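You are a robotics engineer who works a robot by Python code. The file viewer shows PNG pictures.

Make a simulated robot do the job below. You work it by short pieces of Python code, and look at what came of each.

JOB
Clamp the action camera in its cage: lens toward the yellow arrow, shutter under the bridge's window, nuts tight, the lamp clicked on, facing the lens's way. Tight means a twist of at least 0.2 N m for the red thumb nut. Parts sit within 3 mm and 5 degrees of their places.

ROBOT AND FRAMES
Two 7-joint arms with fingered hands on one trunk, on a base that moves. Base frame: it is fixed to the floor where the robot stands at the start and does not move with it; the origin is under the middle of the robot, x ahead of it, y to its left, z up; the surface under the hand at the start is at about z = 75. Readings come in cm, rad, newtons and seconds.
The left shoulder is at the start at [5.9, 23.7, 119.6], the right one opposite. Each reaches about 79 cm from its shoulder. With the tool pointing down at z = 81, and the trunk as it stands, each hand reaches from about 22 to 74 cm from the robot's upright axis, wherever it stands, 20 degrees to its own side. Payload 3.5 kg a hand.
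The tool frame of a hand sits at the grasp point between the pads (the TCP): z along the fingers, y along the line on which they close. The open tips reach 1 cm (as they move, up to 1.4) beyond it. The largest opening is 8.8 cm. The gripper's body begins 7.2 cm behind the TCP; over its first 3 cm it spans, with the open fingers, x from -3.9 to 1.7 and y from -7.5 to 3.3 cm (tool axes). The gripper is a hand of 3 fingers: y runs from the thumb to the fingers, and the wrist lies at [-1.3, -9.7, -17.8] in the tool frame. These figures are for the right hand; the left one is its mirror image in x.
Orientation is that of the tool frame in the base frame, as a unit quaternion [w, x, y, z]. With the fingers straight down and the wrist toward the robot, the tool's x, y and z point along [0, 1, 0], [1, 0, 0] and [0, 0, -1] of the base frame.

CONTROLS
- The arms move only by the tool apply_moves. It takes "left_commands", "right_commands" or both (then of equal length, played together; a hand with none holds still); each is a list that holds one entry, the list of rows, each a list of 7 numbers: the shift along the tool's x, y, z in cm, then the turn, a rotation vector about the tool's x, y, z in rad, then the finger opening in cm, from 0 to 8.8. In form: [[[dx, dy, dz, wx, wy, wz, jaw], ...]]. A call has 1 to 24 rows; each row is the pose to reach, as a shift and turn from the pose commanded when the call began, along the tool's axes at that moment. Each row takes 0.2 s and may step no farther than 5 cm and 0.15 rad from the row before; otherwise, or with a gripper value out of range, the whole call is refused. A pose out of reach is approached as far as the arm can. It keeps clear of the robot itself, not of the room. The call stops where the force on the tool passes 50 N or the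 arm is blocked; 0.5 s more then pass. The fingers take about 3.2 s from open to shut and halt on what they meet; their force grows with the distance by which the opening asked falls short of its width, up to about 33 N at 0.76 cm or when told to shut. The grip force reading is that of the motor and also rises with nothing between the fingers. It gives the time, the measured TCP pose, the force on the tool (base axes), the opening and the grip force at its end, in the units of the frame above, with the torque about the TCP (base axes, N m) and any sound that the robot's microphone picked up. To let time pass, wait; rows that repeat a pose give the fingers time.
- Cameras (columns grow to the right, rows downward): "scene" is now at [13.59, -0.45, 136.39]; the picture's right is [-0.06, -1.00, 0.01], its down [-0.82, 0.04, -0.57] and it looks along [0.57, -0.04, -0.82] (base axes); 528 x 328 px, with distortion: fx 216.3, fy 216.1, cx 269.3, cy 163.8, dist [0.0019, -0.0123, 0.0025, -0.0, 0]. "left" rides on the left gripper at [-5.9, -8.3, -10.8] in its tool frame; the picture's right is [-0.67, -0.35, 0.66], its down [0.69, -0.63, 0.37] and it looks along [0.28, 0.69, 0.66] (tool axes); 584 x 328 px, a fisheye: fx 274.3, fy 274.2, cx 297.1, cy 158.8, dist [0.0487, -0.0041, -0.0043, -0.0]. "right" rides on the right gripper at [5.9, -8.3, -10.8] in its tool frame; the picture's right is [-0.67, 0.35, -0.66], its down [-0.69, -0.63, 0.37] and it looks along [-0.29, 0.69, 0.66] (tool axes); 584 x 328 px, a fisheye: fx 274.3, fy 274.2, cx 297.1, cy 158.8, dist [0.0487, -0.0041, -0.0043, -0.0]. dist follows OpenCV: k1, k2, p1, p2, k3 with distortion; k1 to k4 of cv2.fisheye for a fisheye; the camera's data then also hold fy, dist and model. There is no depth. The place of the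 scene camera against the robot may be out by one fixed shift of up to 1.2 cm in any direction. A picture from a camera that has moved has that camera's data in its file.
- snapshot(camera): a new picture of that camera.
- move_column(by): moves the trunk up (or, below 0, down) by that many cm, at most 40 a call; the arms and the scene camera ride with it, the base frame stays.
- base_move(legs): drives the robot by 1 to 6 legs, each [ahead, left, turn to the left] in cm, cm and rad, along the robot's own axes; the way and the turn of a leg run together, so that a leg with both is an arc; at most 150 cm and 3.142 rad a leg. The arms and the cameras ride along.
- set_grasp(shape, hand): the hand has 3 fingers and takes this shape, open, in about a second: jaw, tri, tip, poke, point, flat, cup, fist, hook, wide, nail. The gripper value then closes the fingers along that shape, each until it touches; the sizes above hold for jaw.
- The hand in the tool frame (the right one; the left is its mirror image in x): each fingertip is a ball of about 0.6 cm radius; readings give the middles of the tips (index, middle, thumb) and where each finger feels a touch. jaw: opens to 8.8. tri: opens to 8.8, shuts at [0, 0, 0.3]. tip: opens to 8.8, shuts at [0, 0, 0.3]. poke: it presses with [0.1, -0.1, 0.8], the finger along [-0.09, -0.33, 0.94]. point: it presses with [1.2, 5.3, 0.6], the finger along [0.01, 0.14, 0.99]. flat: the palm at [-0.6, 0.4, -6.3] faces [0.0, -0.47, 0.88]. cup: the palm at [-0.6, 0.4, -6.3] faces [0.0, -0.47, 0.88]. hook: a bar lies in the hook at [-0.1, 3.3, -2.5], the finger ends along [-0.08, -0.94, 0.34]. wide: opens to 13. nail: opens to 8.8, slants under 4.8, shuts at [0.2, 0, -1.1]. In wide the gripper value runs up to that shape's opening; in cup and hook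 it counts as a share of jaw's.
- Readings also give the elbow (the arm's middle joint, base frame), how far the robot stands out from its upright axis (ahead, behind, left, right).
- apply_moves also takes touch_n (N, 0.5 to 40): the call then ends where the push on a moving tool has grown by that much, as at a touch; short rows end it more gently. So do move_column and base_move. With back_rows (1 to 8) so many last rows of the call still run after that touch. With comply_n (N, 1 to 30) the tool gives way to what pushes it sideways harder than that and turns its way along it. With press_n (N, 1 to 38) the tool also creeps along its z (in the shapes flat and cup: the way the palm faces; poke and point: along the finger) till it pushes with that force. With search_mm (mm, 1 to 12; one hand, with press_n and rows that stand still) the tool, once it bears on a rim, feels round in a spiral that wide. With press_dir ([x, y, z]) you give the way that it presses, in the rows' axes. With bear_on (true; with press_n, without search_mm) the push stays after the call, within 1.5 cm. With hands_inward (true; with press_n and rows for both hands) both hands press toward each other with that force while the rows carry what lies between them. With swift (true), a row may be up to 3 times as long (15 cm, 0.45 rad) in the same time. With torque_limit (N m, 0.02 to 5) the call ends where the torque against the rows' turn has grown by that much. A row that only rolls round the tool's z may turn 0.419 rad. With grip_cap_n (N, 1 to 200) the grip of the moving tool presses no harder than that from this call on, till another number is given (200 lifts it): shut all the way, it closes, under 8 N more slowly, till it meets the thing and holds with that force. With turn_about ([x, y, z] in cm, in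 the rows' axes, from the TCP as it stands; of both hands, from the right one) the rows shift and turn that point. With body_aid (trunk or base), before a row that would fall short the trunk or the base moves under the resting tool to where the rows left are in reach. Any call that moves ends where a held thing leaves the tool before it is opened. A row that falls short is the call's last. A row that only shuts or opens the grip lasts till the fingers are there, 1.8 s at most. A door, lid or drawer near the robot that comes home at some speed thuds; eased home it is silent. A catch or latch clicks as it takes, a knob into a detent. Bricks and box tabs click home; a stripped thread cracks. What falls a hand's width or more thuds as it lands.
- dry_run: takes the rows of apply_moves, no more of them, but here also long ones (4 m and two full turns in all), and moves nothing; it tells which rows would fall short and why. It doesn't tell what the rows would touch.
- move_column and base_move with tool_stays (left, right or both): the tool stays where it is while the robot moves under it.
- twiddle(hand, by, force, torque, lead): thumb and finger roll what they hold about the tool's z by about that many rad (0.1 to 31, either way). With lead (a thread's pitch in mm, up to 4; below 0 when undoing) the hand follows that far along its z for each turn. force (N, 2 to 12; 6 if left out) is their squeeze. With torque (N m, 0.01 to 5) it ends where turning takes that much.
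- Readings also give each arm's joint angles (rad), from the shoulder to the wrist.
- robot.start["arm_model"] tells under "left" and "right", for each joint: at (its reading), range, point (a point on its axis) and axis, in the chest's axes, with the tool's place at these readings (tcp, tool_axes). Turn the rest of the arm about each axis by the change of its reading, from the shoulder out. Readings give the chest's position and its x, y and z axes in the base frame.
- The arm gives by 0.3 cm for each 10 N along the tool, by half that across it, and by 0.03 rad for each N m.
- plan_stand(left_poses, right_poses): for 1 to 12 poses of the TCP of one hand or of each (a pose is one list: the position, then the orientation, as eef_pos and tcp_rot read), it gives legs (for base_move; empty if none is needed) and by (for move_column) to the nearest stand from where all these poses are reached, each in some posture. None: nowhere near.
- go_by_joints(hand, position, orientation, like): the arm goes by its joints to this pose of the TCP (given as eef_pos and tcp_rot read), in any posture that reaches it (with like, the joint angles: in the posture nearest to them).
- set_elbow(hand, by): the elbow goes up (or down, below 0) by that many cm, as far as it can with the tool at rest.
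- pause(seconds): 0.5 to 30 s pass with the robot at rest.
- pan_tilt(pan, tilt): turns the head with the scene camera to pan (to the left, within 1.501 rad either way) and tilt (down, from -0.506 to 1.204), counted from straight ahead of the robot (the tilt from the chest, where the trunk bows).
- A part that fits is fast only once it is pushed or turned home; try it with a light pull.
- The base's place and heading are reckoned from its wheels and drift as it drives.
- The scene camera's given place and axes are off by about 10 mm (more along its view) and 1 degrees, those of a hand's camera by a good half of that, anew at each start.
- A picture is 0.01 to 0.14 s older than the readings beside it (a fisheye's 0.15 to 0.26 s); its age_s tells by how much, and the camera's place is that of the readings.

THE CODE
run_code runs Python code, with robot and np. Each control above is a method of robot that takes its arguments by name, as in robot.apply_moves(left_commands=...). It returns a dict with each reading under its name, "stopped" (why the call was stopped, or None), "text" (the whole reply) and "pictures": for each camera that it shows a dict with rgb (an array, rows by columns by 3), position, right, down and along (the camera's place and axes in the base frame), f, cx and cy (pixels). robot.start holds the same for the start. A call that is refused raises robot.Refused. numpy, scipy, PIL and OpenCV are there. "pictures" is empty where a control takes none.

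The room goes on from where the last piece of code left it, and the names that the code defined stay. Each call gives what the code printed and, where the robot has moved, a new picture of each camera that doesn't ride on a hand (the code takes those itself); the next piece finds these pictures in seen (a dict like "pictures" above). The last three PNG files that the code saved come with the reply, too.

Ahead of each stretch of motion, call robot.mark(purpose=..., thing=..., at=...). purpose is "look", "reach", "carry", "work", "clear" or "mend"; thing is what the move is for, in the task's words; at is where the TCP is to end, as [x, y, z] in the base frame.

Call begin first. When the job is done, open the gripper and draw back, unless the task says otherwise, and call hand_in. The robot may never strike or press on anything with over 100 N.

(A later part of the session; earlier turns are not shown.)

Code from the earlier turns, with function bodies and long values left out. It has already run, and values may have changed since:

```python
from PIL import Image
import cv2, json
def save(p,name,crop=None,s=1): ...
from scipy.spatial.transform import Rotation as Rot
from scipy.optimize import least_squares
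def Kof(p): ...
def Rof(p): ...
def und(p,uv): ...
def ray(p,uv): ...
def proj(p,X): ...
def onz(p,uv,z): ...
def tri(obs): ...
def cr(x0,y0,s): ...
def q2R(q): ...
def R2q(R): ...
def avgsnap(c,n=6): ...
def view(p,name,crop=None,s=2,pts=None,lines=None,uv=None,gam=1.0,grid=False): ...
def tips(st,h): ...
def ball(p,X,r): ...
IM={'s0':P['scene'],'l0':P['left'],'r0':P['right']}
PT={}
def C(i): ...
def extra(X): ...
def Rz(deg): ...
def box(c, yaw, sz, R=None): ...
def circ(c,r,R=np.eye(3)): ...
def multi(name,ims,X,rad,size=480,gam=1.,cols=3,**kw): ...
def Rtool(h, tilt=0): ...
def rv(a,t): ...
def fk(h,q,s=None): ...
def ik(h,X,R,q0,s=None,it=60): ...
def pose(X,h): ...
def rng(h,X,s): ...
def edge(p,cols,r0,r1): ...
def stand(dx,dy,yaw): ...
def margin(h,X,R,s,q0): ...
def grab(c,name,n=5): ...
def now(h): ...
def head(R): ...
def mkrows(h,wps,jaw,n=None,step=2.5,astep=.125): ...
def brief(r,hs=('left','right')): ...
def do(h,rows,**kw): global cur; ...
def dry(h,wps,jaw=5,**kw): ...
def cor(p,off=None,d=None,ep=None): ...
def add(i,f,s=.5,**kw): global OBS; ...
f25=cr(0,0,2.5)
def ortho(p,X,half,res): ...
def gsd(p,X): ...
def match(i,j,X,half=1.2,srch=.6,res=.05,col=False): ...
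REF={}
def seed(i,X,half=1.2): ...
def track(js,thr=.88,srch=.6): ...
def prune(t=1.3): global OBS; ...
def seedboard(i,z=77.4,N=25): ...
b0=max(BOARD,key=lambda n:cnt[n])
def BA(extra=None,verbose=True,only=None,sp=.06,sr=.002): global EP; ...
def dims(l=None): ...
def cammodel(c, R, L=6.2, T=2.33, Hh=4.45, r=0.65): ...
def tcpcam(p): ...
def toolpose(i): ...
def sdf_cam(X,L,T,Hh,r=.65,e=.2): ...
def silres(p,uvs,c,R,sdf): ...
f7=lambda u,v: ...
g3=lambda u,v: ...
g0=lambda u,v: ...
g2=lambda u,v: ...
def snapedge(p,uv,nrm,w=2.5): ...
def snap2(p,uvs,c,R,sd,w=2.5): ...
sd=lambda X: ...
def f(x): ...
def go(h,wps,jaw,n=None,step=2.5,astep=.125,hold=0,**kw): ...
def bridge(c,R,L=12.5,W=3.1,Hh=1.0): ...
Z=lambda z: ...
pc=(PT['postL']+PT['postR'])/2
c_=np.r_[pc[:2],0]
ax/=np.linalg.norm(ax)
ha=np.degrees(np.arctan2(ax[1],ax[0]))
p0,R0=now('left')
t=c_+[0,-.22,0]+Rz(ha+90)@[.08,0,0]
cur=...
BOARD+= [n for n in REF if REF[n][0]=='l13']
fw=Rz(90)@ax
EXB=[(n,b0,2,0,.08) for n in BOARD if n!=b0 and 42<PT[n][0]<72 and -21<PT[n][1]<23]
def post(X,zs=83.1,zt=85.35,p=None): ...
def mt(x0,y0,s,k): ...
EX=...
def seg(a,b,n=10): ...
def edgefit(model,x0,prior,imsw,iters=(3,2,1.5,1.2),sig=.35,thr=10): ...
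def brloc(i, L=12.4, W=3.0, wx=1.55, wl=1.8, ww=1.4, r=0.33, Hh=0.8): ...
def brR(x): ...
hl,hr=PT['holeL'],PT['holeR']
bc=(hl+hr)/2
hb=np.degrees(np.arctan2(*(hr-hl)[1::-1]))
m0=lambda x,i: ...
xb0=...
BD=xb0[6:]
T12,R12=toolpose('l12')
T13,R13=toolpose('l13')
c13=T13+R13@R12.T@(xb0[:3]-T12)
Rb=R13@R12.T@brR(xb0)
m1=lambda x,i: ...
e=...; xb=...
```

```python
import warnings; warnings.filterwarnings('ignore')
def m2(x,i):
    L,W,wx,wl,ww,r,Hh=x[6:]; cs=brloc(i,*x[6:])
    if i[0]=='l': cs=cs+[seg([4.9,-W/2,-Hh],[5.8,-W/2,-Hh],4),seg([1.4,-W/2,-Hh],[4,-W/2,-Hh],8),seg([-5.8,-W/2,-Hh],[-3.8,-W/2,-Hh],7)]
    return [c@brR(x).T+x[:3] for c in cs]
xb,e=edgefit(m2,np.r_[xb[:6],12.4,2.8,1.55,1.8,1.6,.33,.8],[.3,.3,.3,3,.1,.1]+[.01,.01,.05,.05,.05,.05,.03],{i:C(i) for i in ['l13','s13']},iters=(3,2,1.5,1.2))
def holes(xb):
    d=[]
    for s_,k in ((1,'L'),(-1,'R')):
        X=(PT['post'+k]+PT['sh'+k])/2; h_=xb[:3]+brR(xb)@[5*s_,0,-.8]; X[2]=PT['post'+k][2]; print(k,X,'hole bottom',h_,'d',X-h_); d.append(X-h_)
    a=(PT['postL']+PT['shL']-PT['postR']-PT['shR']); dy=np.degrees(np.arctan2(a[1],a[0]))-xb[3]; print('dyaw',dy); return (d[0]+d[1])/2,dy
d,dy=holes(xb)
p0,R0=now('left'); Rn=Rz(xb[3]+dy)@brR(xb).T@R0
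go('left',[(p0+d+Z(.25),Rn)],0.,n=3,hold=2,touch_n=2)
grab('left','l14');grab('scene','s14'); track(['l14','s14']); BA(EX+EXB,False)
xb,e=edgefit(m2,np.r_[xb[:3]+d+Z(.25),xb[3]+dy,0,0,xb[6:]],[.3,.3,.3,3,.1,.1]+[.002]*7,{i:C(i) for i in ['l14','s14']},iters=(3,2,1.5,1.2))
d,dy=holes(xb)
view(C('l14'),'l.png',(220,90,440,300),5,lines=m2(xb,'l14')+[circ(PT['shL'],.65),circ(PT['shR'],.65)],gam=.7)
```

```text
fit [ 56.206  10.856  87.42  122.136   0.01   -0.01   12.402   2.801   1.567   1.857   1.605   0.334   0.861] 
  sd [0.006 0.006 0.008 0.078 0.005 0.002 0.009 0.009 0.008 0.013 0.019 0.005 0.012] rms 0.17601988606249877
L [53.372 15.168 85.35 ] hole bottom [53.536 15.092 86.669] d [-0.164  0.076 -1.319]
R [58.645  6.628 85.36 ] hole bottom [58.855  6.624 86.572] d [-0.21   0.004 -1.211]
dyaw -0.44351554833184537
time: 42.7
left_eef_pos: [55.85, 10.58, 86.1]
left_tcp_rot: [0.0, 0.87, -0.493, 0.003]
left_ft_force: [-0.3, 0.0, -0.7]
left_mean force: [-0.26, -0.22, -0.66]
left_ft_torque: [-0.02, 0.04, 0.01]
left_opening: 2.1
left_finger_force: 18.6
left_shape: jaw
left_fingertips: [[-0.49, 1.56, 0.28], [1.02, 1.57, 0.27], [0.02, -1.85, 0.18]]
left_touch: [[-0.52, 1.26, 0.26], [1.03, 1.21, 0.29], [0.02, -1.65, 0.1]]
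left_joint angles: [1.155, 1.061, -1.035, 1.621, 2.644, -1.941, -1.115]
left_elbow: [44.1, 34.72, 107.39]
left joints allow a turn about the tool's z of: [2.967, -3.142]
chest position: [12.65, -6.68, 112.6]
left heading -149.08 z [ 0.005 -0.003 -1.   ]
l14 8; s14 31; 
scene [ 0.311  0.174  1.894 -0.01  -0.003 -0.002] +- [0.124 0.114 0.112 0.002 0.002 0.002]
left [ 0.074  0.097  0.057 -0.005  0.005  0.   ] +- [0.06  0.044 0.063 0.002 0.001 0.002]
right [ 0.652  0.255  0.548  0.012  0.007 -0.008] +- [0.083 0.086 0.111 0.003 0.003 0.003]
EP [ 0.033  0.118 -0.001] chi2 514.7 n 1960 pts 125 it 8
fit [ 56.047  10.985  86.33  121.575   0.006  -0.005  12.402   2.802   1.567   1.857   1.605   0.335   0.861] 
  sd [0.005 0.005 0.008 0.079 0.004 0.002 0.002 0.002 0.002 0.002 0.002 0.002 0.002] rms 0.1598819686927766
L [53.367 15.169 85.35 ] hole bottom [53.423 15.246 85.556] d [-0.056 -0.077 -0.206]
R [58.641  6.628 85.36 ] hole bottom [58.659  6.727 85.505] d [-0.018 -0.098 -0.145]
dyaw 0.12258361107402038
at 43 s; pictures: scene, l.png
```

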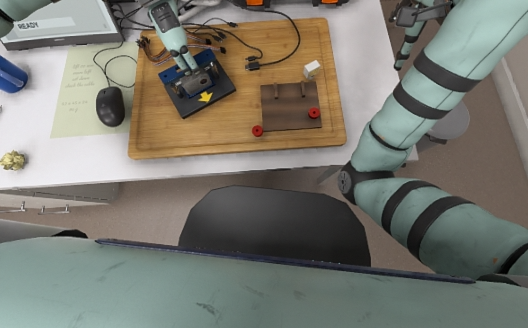

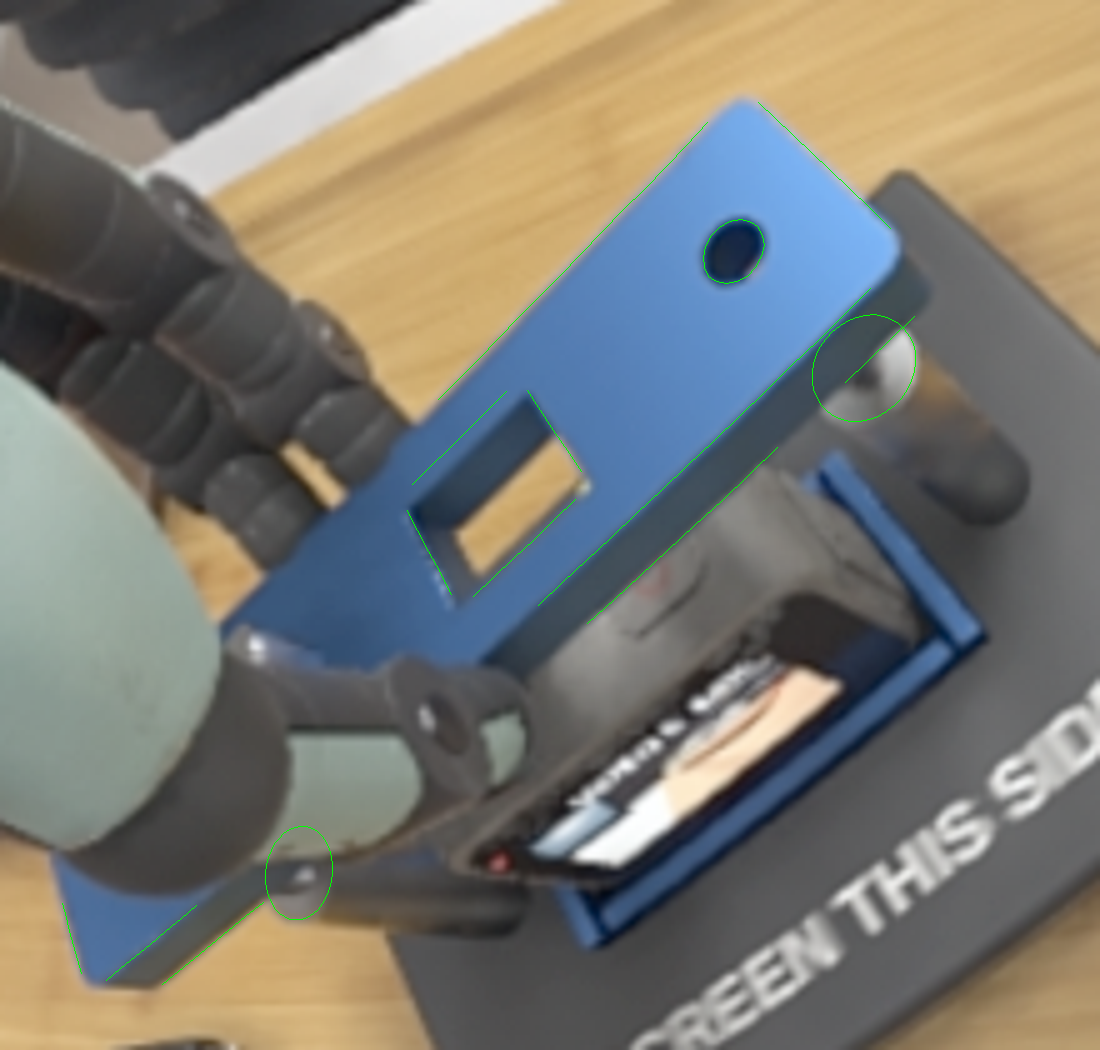

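```python
def rel(h,ds,jaw,w=(0,0,0)):
    R0=now(h)[1]; return [[*map(float,R0.T@np.array(d_)),*map(float,R0.T@np.array(w)),jaw] for d_ in ds]
zs=[.03,.12,.22,.34,.5,.7,1.,1.3,1.6,1.9,2.15,2.35,2.5,2.62,2.74,2.86]
do('left',rel('left',[[d[0],d[1],-z] for z in zs],0.,[0,0,np.radians(dy)]),touch_n=2.5)
grab('left','l15');grab('scene','s15')
view(cor(IM['l15']),'l.png',(220,90,440,300),5,gam=.7)
view(cor(IM['s15']),'s.png',(150,35,240,120),10,gam=.7)
```

```text
time: 46.2
left_eef_pos: [55.9, 10.62, 83.81]
left_tcp_rot: [0.0, 0.87, -0.493, 0.003]
left_ft_force: [0.1, 0.8, -0.3]
left_ft_torque: [-0.03, -0.03, -0.02]
left_opening: 2.1
left_finger_force: 18.0
left_shape: jaw
left_fingertips: [[-0.49, 1.56, 0.28], [1.02, 1.57, 0.27], [0.02, -1.85, 0.18]]
left_touch: [[-0.53, 1.17, 0.27], [1.06, 1.16, 0.28], [-0.05, -1.65, 0.2]]
left_joint angles: [1.115, 1.026, -1.035, 1.588, 2.588, -1.92, -1.154]
left_elbow: [43.99, 34.08, 105.97]
left joints allow a turn about the tool's z of: [2.793, -3.142]
chest position: [12.65, -6.68, 112.6]
stopped in row 15 (left hand): the force on the tool changed by as much as was asked; the commanded pose now lies on the row's line, as far along as the tool got
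left heading -149.08 z [ 0.005 -0.003 -1.   ]
at 46 s; pictures: scene, l.png, s.png
```

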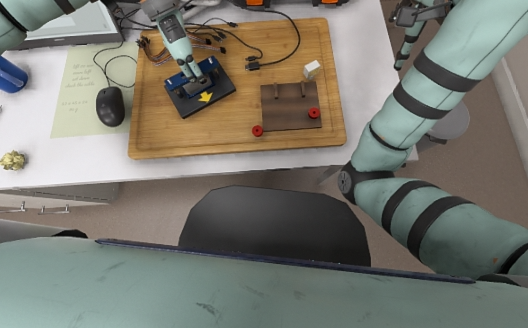

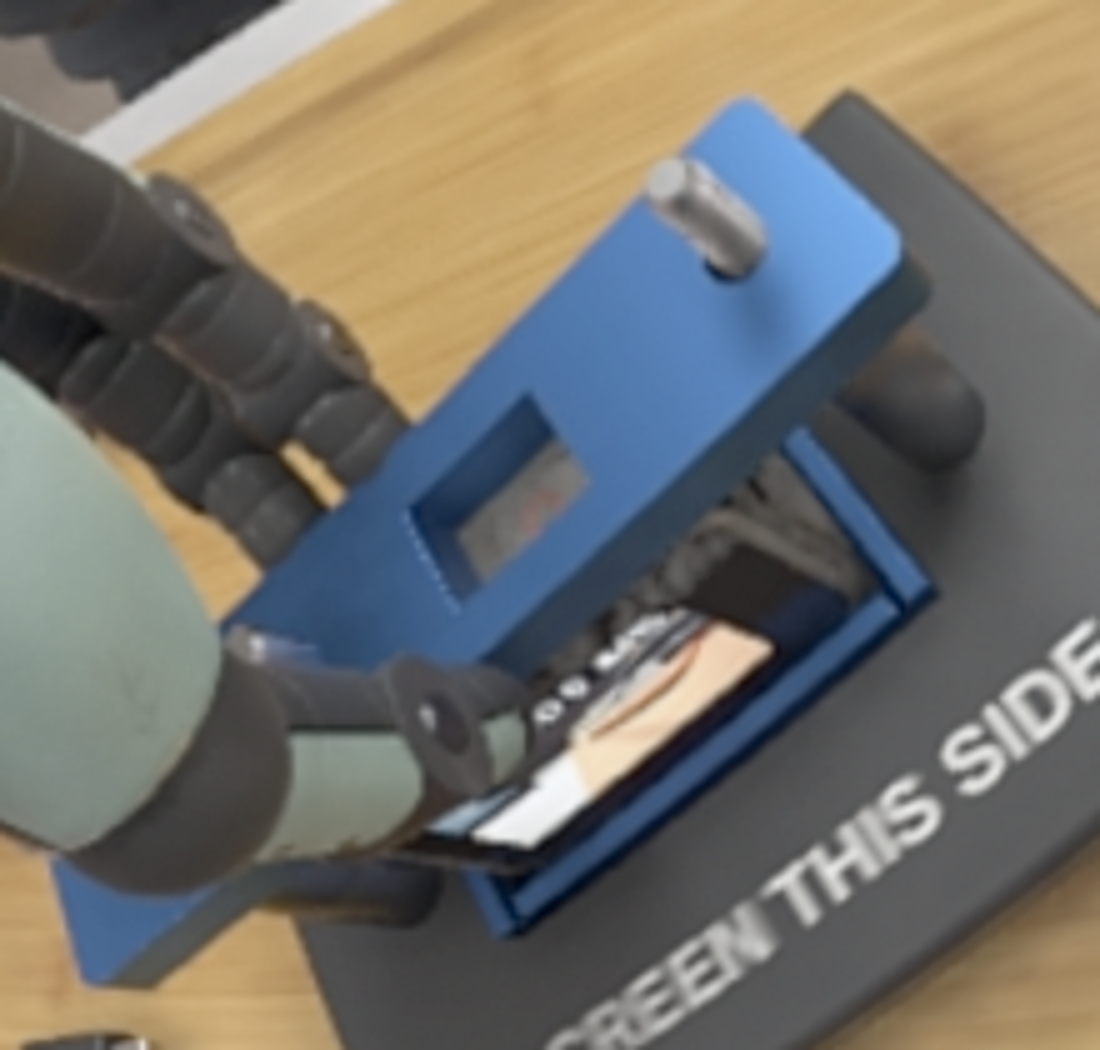

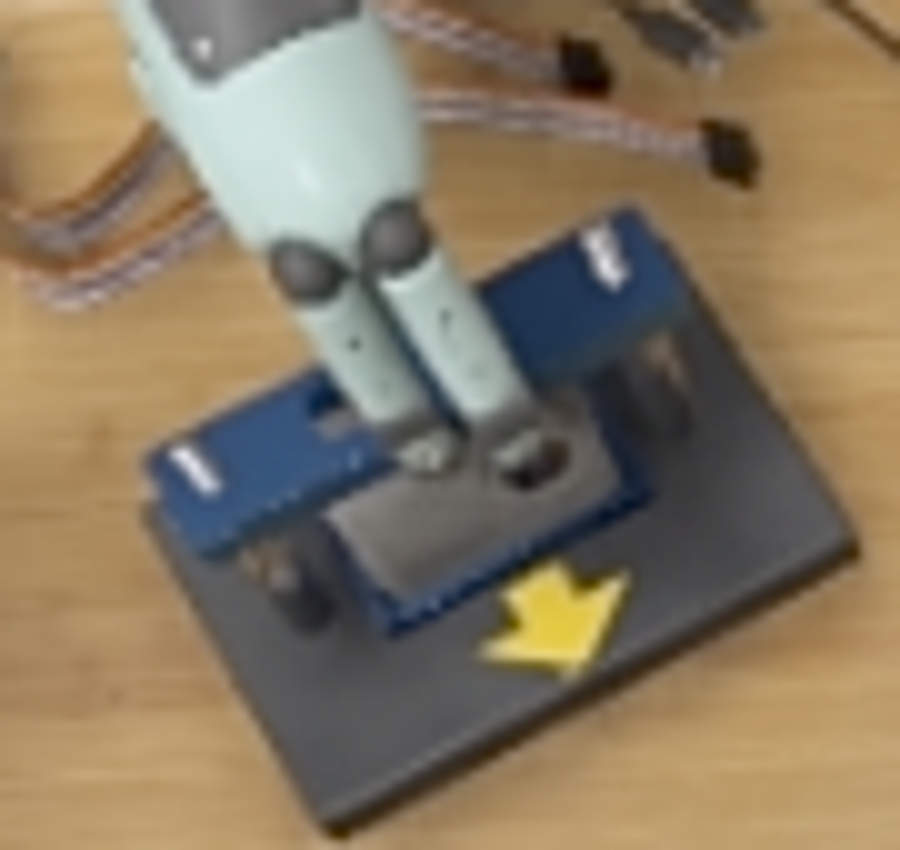

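```python
p0,R0=now('left')
robot.mark(purpose='clear',thing='bridge',at=list(p0+Z(4.5)))
do('left',[[0,0,.14,0,0,0,0.],[0,0,.14,0,0,0,5.]])
grab('left','l16');grab('scene','s16'); track(['l16','s16']); BA(EX+EXB,False)
pc=(PT['shL']+PT['shR'])/2
xb,e=edgefit(m2,np.r_[pc+Z(.85),121.7,0,0,xb[6:]],[.3,.3,.3,3,.1,.1]+[.002]*7,{i:C(i) for i in ['l16','s16']},iters=(4,3,2,1.5,1.2))
d,dy=holes(xb)
def nutm(X,R=np.eye(3),r=1.3,h=1.0): return [circ(X,r,R),circ(X,.3,R),circ(X-R[:,2]*h,r,R)]
print(PT['nut1'],PT['nut2'])
multi('a.png',['r2','r0','l2','s13','l0','s0'],PT['nut1']-Z(.6),2.5,gam=.6,lines=nutm(PT['nut1']))
multi('b.png',['r2','r3','l11','s13','l4','s0'],PT['nut2']-Z(.6),2.5,gam=.6,lines=nutm(PT['nut2']))
view(C('l16'),'l.png',(220,90,440,300),5,gam=.7)
p0,R0=now('left')
dry('left',[(p0+Z(4),R0),(PT['nut1']+Z(4),-120),(PT['nut1'],-120),(PT['nut2']+Z(6),-110),(PT['nut2'],-110),(PT['postL']+Z(4),-130),(PT['postL'],-130)])
```

```text
time: 47.9
left_eef_pos: [55.78, 10.63, 83.62]
left_tcp_rot: [0.0, 0.87, -0.493, 0.003]
left_ft_force: [0.0, 0.0, 0.5]
left_ft_torque: [0.03, -0.02, -0.02]
left_opening: 4.87
left_finger_force: 0.0
left_shape: jaw
left_fingertips: [[-0.53, 2.91, 0.35], [0.91, 3.09, 0.26], [-0.03, -3.15, 0.34]]
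left_joint angles: [1.11, 1.026, -1.033, 1.59, 2.583, -1.916, -1.155]
left_elbow: [43.79, 34.22, 105.62]
left joints allow a turn about the tool's z of: [2.793, -3.142]
chest position: [12.65, -6.68, 112.6]
left heading -149.08 z [ 0.005 -0.003 -1.   ]
l16 8; s16 36; 
scene [ 0.311  0.175  1.906 -0.01  -0.003 -0.002] +- [0.12  0.112 0.111 0.002 0.002 0.002]
left [ 0.087  0.092  0.041 -0.005  0.004  0.   ] +- [0.059 0.043 0.062 0.002 0.001 0.002]
right [ 0.652  0.263  0.552  0.013  0.007 -0.008] +- [0.083 0.086 0.11  0.003 0.003 0.003]
EP [ 0.027  0.101 -0.001] chi2 533.6 n 2050 pts 126 it 8
fit [ 56.018  10.959  84.06  122.562   0.004  -0.     12.403   2.802   1.567   1.857   1.605   0.336   0.861] 
  sd [0.006 0.007 0.01  0.094 0.004 0.002 0.002 0.002 0.002 0.002 0.002 0.003 0.002] rms 0.2541470358915641
L [53.356 15.15  85.365] hole bottom [53.324 15.171 83.261] d [ 0.032 -0.021  2.104]
R [58.632  6.613 85.375] hole bottom [58.706  6.743 83.258] d [-0.075 -0.13   2.116]
dyaw -0.8454200310948892
[44.374 -3.509 78.484] [ 48.515 -16.82   79.212]
r2 (33, 133) 10.0
r0 (40, 155) 12.0
l2 (559, 153) 12.0
s13 (245, 120) 21.8182
l0 (552, 171) 14.1176
s0 (263, 179) 26.6667
r2 (162, 197) 9.6
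r3 (9, 193) 9.2308
l11 (431, 217) 5.3333
s13 (302, 102) 21.8182
l4 (344, -21) 13.3333
s0 (305, 164) 26.6667
every row is in reach
left fingertips at the last pose, as now bent (base frame): [[51.1, 13.1, 85.0], [52.2, 12.1, 85.0], [55.5, 17.5, 85.0]]
at 48 s; pictures: scene, a.png, b.png, l.png
```

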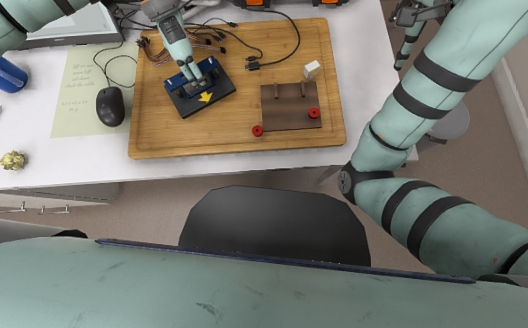

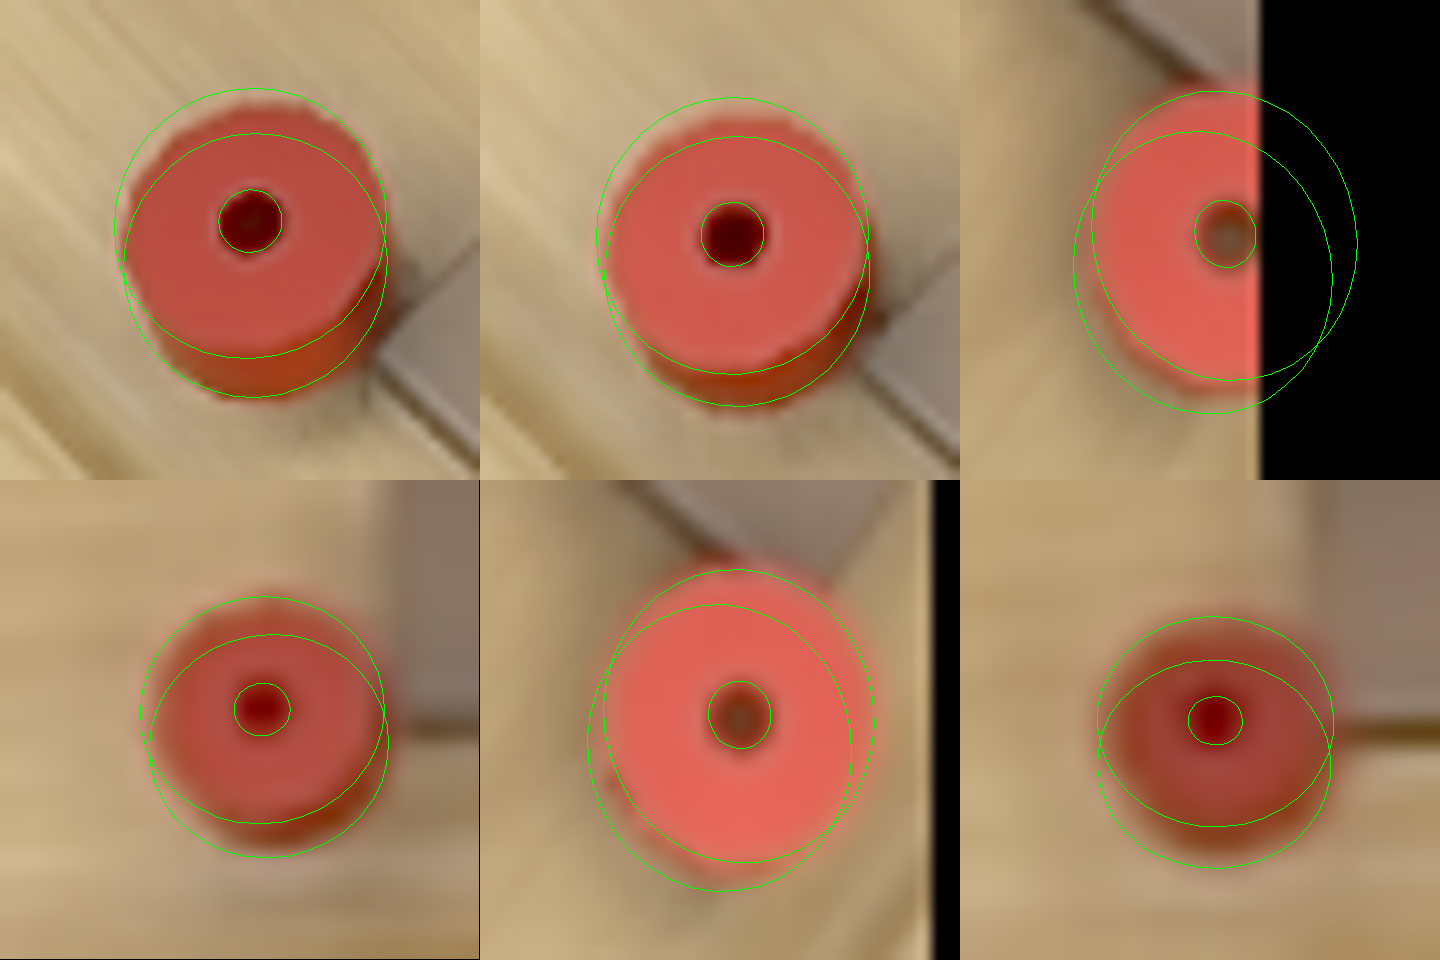

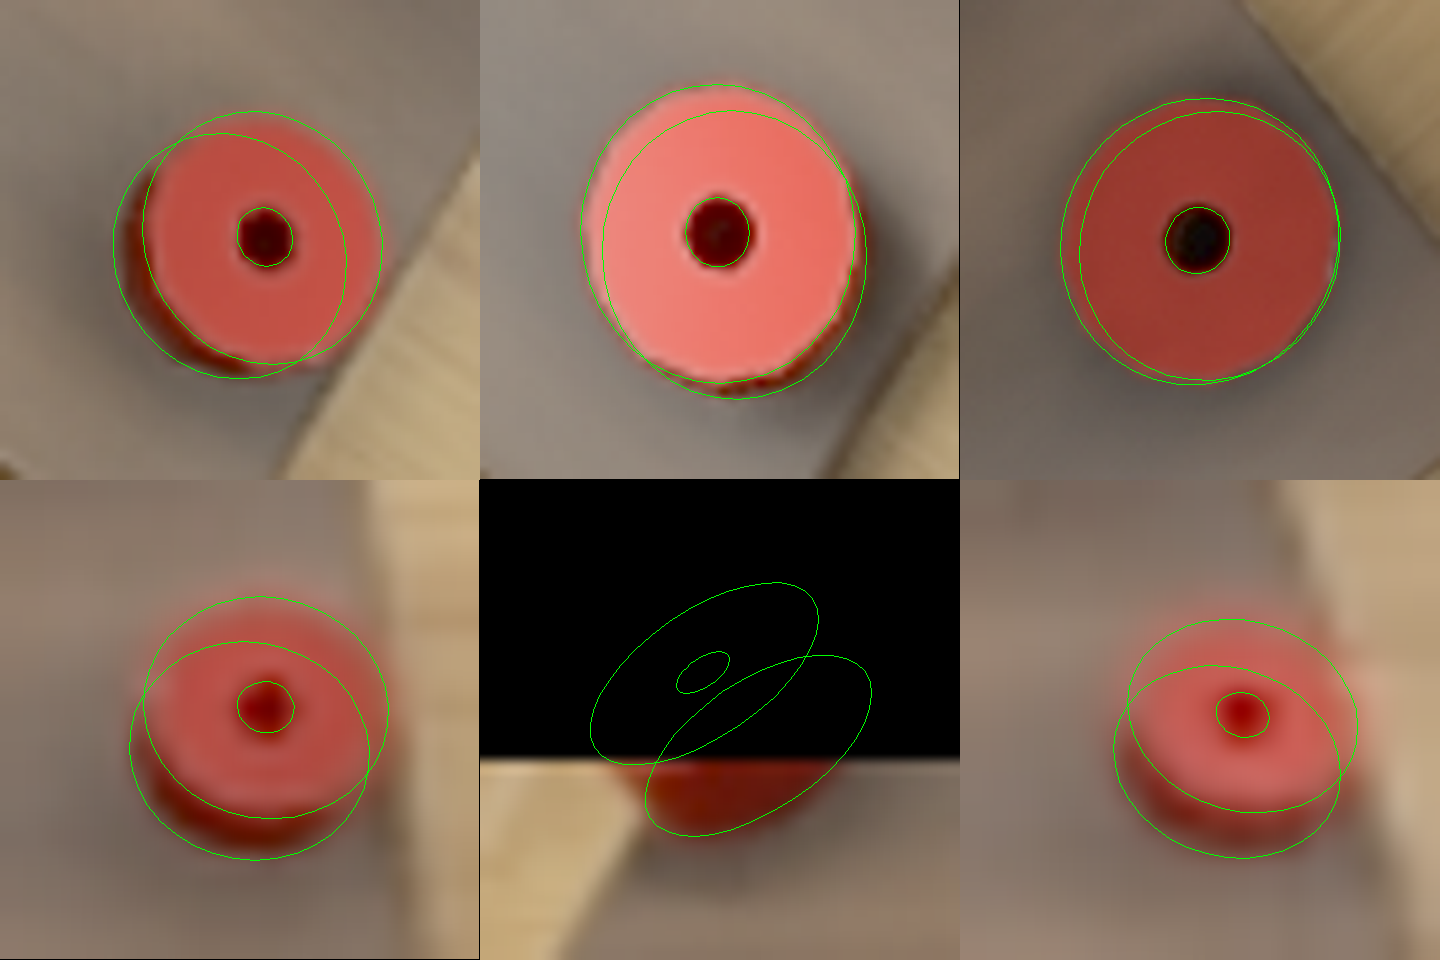

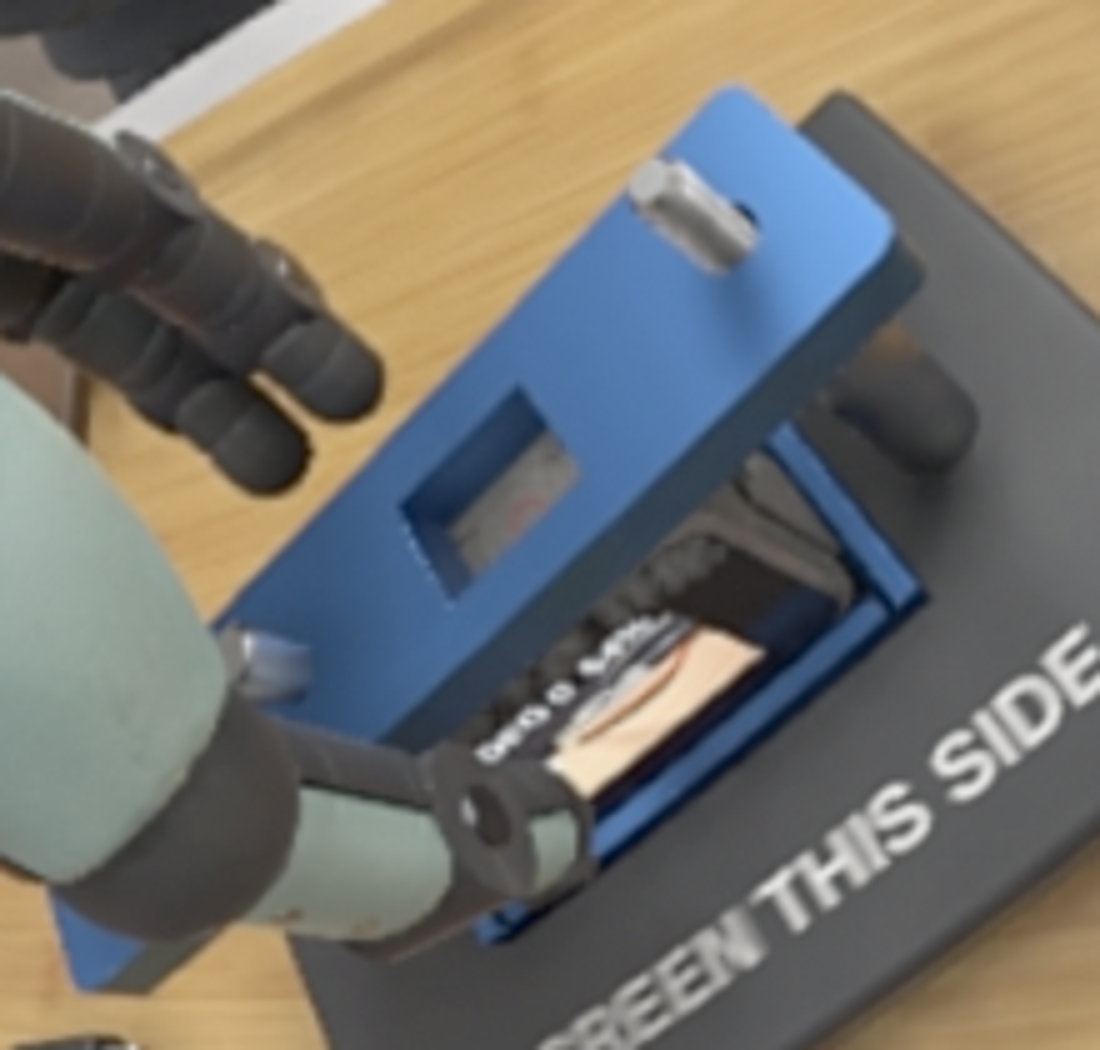

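```python
n1=PT['nut1'].copy(); BI=np.array([-.05,-.23,.1])
robot.mark(purpose='reach',thing='first red thumb nut',at=list(n1))
go('left',[(p0+Z(3),R0),([51.5,5,87.3],-140),(n1+BI+Z(3),-128)],5.)
cur=robot.set_grasp(shape='tip',hand='left'); brief(cur,('left',))
grab('left','l17');grab('scene','s17')
view(cor(IM['l17']),'l.png',None,2.5,lines=nutm(n1),pts=tips(cur,'left')-BI,gam=.8)
```

```text
time: 51.2
left_eef_pos: [44.65, -3.95, 81.46]
left_tcp_rot: [0.002, 0.946, -0.325, 0.0]
left_ft_force: [-0.2, 0.3, 0.3]
left_ft_torque: [0.02, 0.0, 0.02]
left_opening: 4.9
left_finger_force: 0.0
left_shape: jaw
left_fingertips: [[-0.53, 2.91, 0.35], [0.91, 3.09, 0.26], [-0.03, -3.15, 0.34]]
left_joint angles: [1.025, 0.853, -1.096, 2.025, 2.016, -1.351, -0.555]
left_elbow: [44.24, 30.88, 100.76]
left joints allow a turn about the tool's z of: [3.84, -2.618]
chest position: [12.62, -6.72, 112.6]
left heading -127.92 z [-0.001 -0.004 -1.   ]
time: 52.1
left_eef_pos: [44.65, -3.95, 81.46]
left_tcp_rot: [0.002, 0.946, -0.325, 0.0]
left_ft_force: [0.1, 0.3, -0.1]
left_ft_torque: [0.02, -0.01, 0.0]
left_opening: 8.1
left_finger_force: 0.1
left_shape: tip
left_fingertips: [[0.01, 4.93, 0.16], [0.87, -0.31, -3.59], [-0.03, -4.9, 0.04]]
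left_joint angles: [1.025, 0.853, -1.096, 2.025, 2.016, -1.351, -0.555]
left_elbow: [44.24, 30.88, 100.76]
chest position: [12.62, -6.72, 112.6]
left heading -127.92 z [-0.001 -0.004 -1.   ]
at 53 s; pictures: scene, l.png
```

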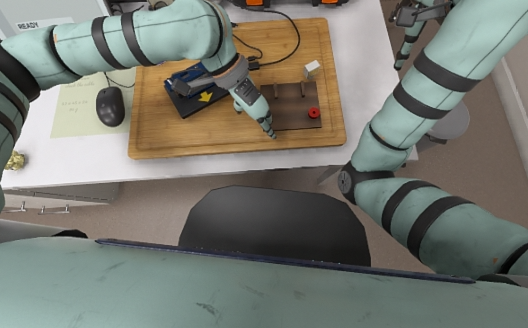

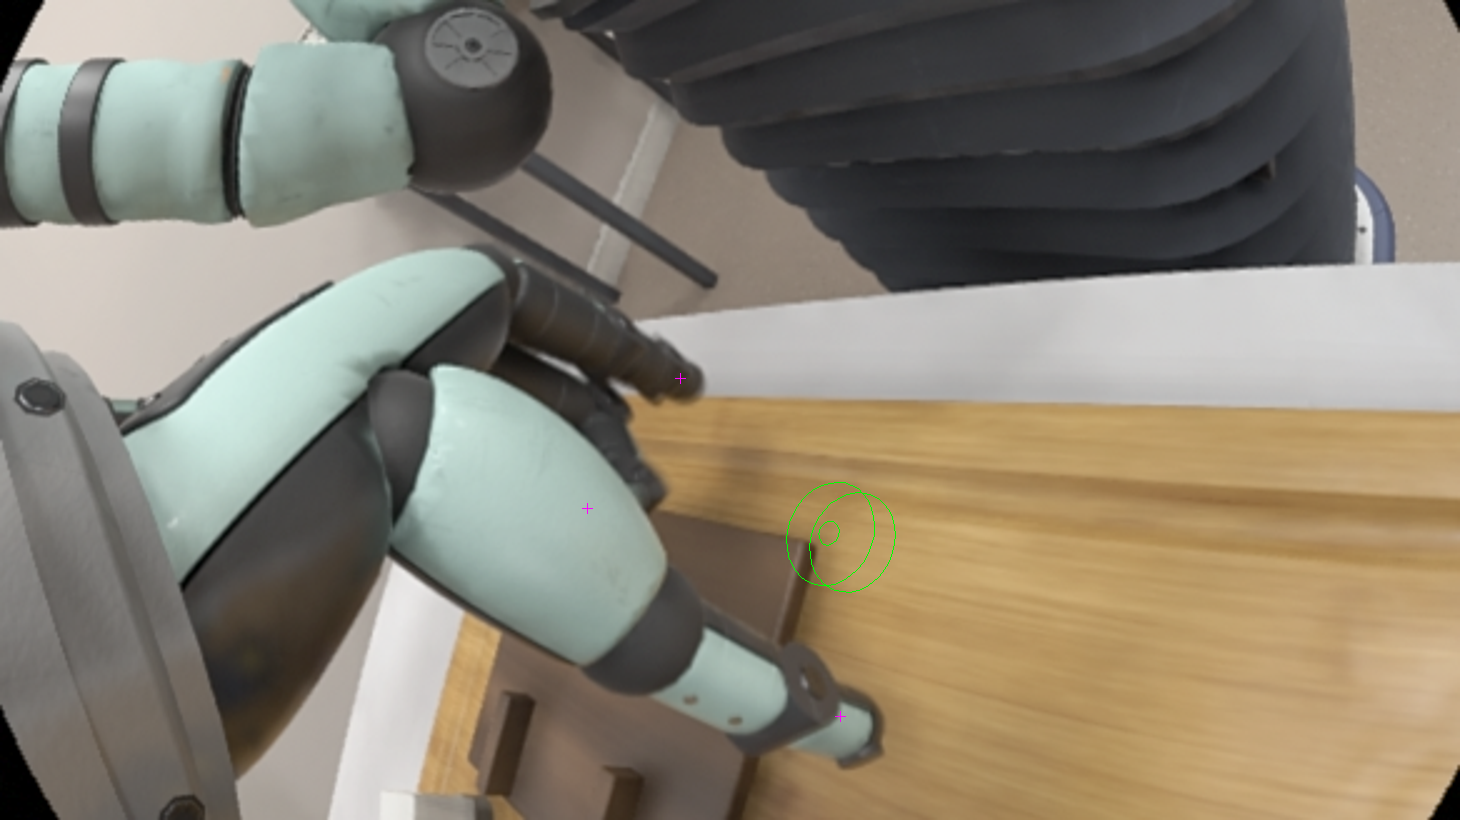

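```python
print(cur['text'])
grab('right','r17')
a=view(IM['s16'],None,(200,60,360,180),4.5,gam=.7); b=view(IM['s17'],None,(200,60,360,180),4.5,gam=.7)
W=Image.new('RGB',(1440,540));W.paste(a,(0,0));W.paste(b,(720,0));W.save('a.png')
view(IM['s17'],'s.png',None,2.7,gam=.8)
view(IM['r17'],'r.png',None,2)
for i in ['s16','s17','l17','r17']:
    a=IM[i]['rgb'].astype(int); m=((a[...,0]>2.5*a[...,1])&(a[...,0]>2.5*a[...,2])&(a[...,0]>70)).astype(np.uint8); n,lab,stt,cen=cv2.connectedComponentsWithStats(m); print(i,[(cen[k].round(0),stt[k,4]) for k in range(1,n) if stt[k,4]>3])
```

```text
time: 52.1
left_eef_pos: [44.65, -3.95, 81.46]
left_tcp_rot: [0.002, 0.946, -0.325, 0.0]
left_ft_force: [0.1, 0.3, -0.1]
left_ft_torque: [0.02, -0.01, 0.0]
left_opening: 8.1
left_finger_force: 0.1
left_shape: tip
left_fingertips: [[0.01, 4.93, 0.16], [0.87, -0.31, -3.59], [-0.03, -4.9, 0.04]]
left_joint angles: [1.025, 0.853, -1.096, 2.025, 2.016, -1.351, -0.555]
left_elbow: [44.24, 30.88, 100.76]
right_eef_pos: [54.4, -28.87, 93.85]
right_tcp_rot: [-0.001, 0.741, 0.671, -0.002]
right_ft_force: [0.2, -0.2, 0.0]
right_ft_torque: [0.01, -0.01, 0.02]
right_opening: 8.76
right_finger_force: 0.1
right_shape: jaw
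right_fingertips: [[0.54, 4.94, 0.25], [-0.89, 5.0, 0.32], [0.02, -4.93, 0.03]]
right_joint angles: [0.668, -0.234, 0.155, 2.306, 0.967, -2.866, 1.11]
right_elbow: [30.42, -23.76, 87.58]
trunk travel left (down, up): [-20.5, 25.0]
robot x, y, heading: [10.44, -6.54, -0.098]
stands out: [52.4, 25.6, 47.1, 31.3]
chest position: [12.62, -6.72, 112.6]
chest axes: [[0.9809, -0.0975, -0.168], [0.0988, 0.9951, -0.0006], [0.1672, -0.0161, 0.9858]]
head pan, tilt: [0.099, 1.152]
s16 [(array([255.,   1.]), np.int32(21)), (array([314., 112.]), np.int32(83)), (array([257., 131.]), np.int32(88))]
s17 [(array([255.,   1.]), np.int32(15)), (array([332.,   0.]), np.int32(4)), (array([254.,   5.]), np.int32(6)), (array([314., 112.]), np.int32(84))]
l17 []
r17 [(array([276.,  46.]), np.int32(8)), (array([ 38., 218.]), np.int32(649))]
at 56 s; pictures: a.png, s.png, r.png
```

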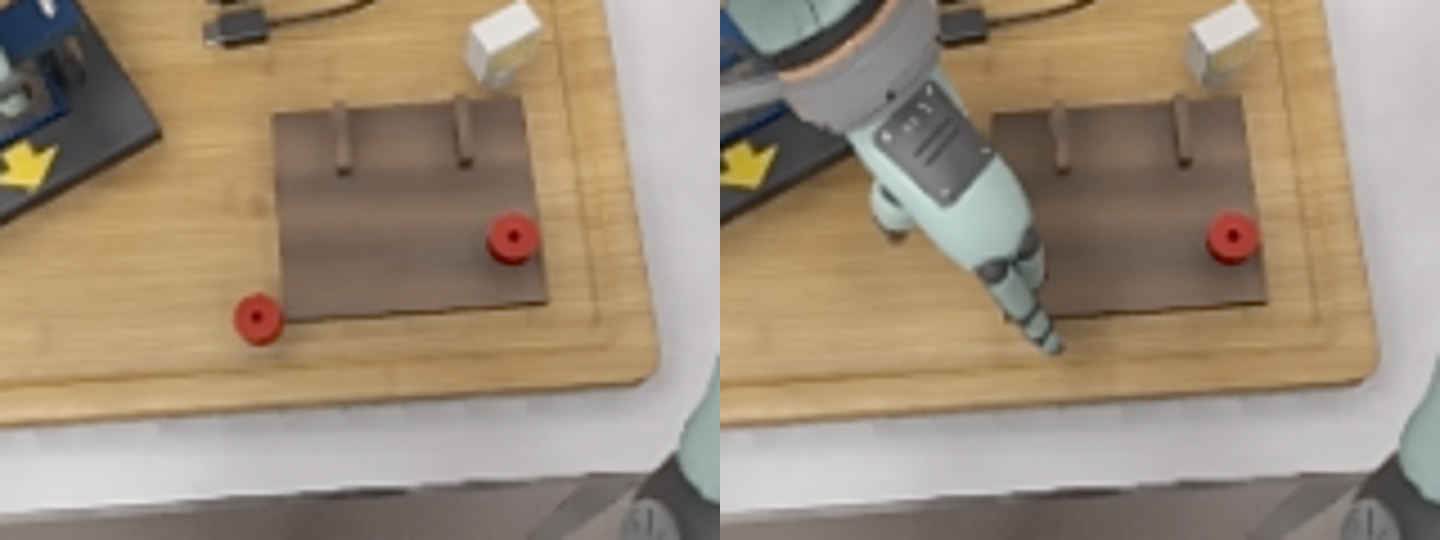

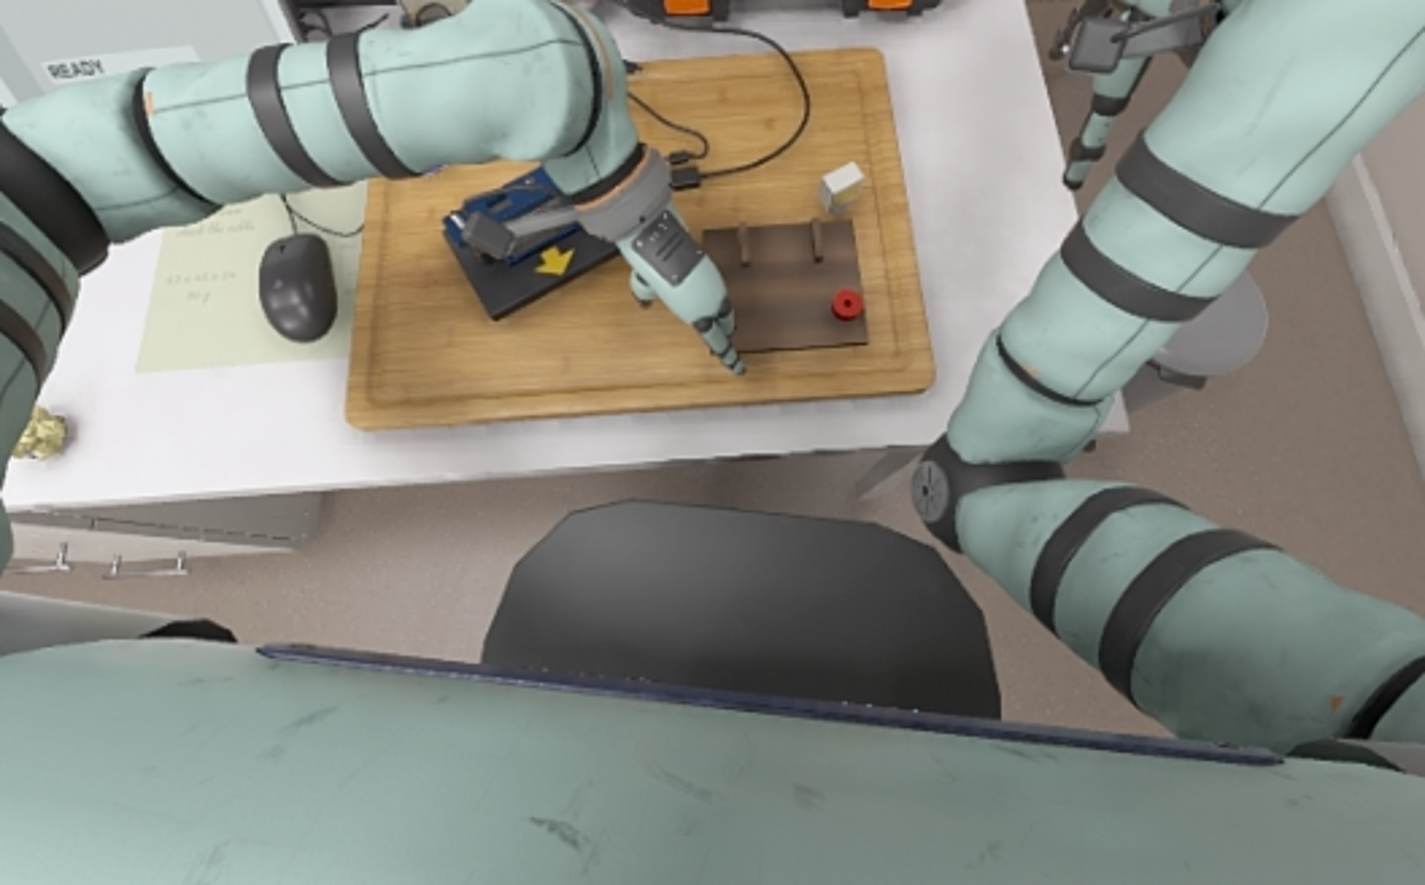

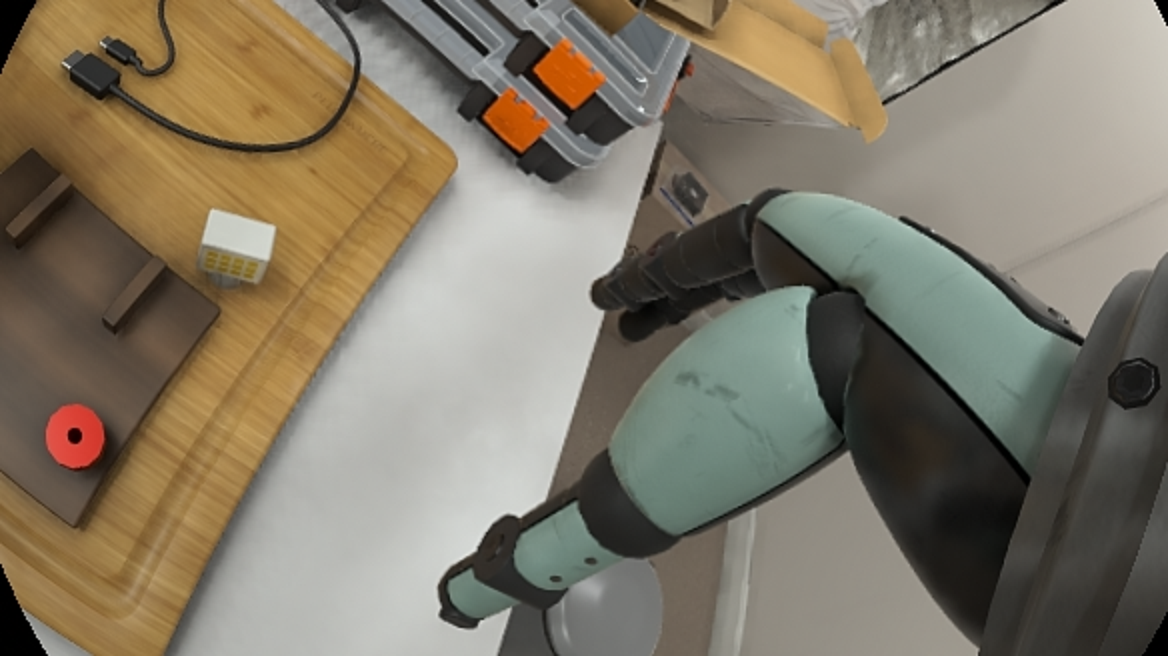

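```python
def reds(p,t=2.0):
    a=p['rgb'].astype(int); m=((a[...,0]>t*a[...,1])&(a[...,0]>t*a[...,2])&(a[...,0]>45)&(a[...,1]<a[...,2]+25)).astype(np.uint8); n,lab,stt,cen=cv2.connectedComponentsWithStats(m); return [(cen[k].round(0).tolist(),int(stt[k,4])) for k in range(1,n) if stt[k,4]>1]
for c,n in (('scene','s18'),('left','l18'),('right','r18')):
    grab(c,n,2); print(n,reds(IM[n]),IM[n]['position'],IM[n]['age_s'])
view(IM['s18'],'s.png',(100,0,380,190),5,gam=.7)
view(IM['l18'],'l.png',None,2.5,gam=.7)
dd=np.abs(IM['s18']['rgb'].astype(int)-IM['s16']['rgb']).clip(0,85)*3
Image.fromarray(dd.astype(np.uint8)).resize((1320,820)).save('d.png')
```

```text
s18 [([245.0, 0.0], 2), ([321.0, 1.0], 3), ([330.0, 3.0], 15), ([250.0, 5.0], 6), ([258.0, 5.0], 9), ([313.0, 113.0], 112)] [ 24.39  -7.13 127.25] 0.125
l18 [] [45.19  6.69 92.06] 0.215
r18 [([268.0, 30.0], 6), ([344.0, 35.0], 3), ([268.0, 38.0], 5), ([295.0, 48.0], 5), ([280.0, 50.0], 2), ([244.0, 54.0], 4), ([288.0, 54.0], 2), ([268.0, 70.0], 2), ([255.0, 73.0], 3), ([264.0, 74.0], 3), ([258.0, 76.0], 2), ([38.0, 218.0], 764)] [ 46.8  -22.29 104.74] 0.194
at 58 s; pictures: s.png, l.png, d.png
```

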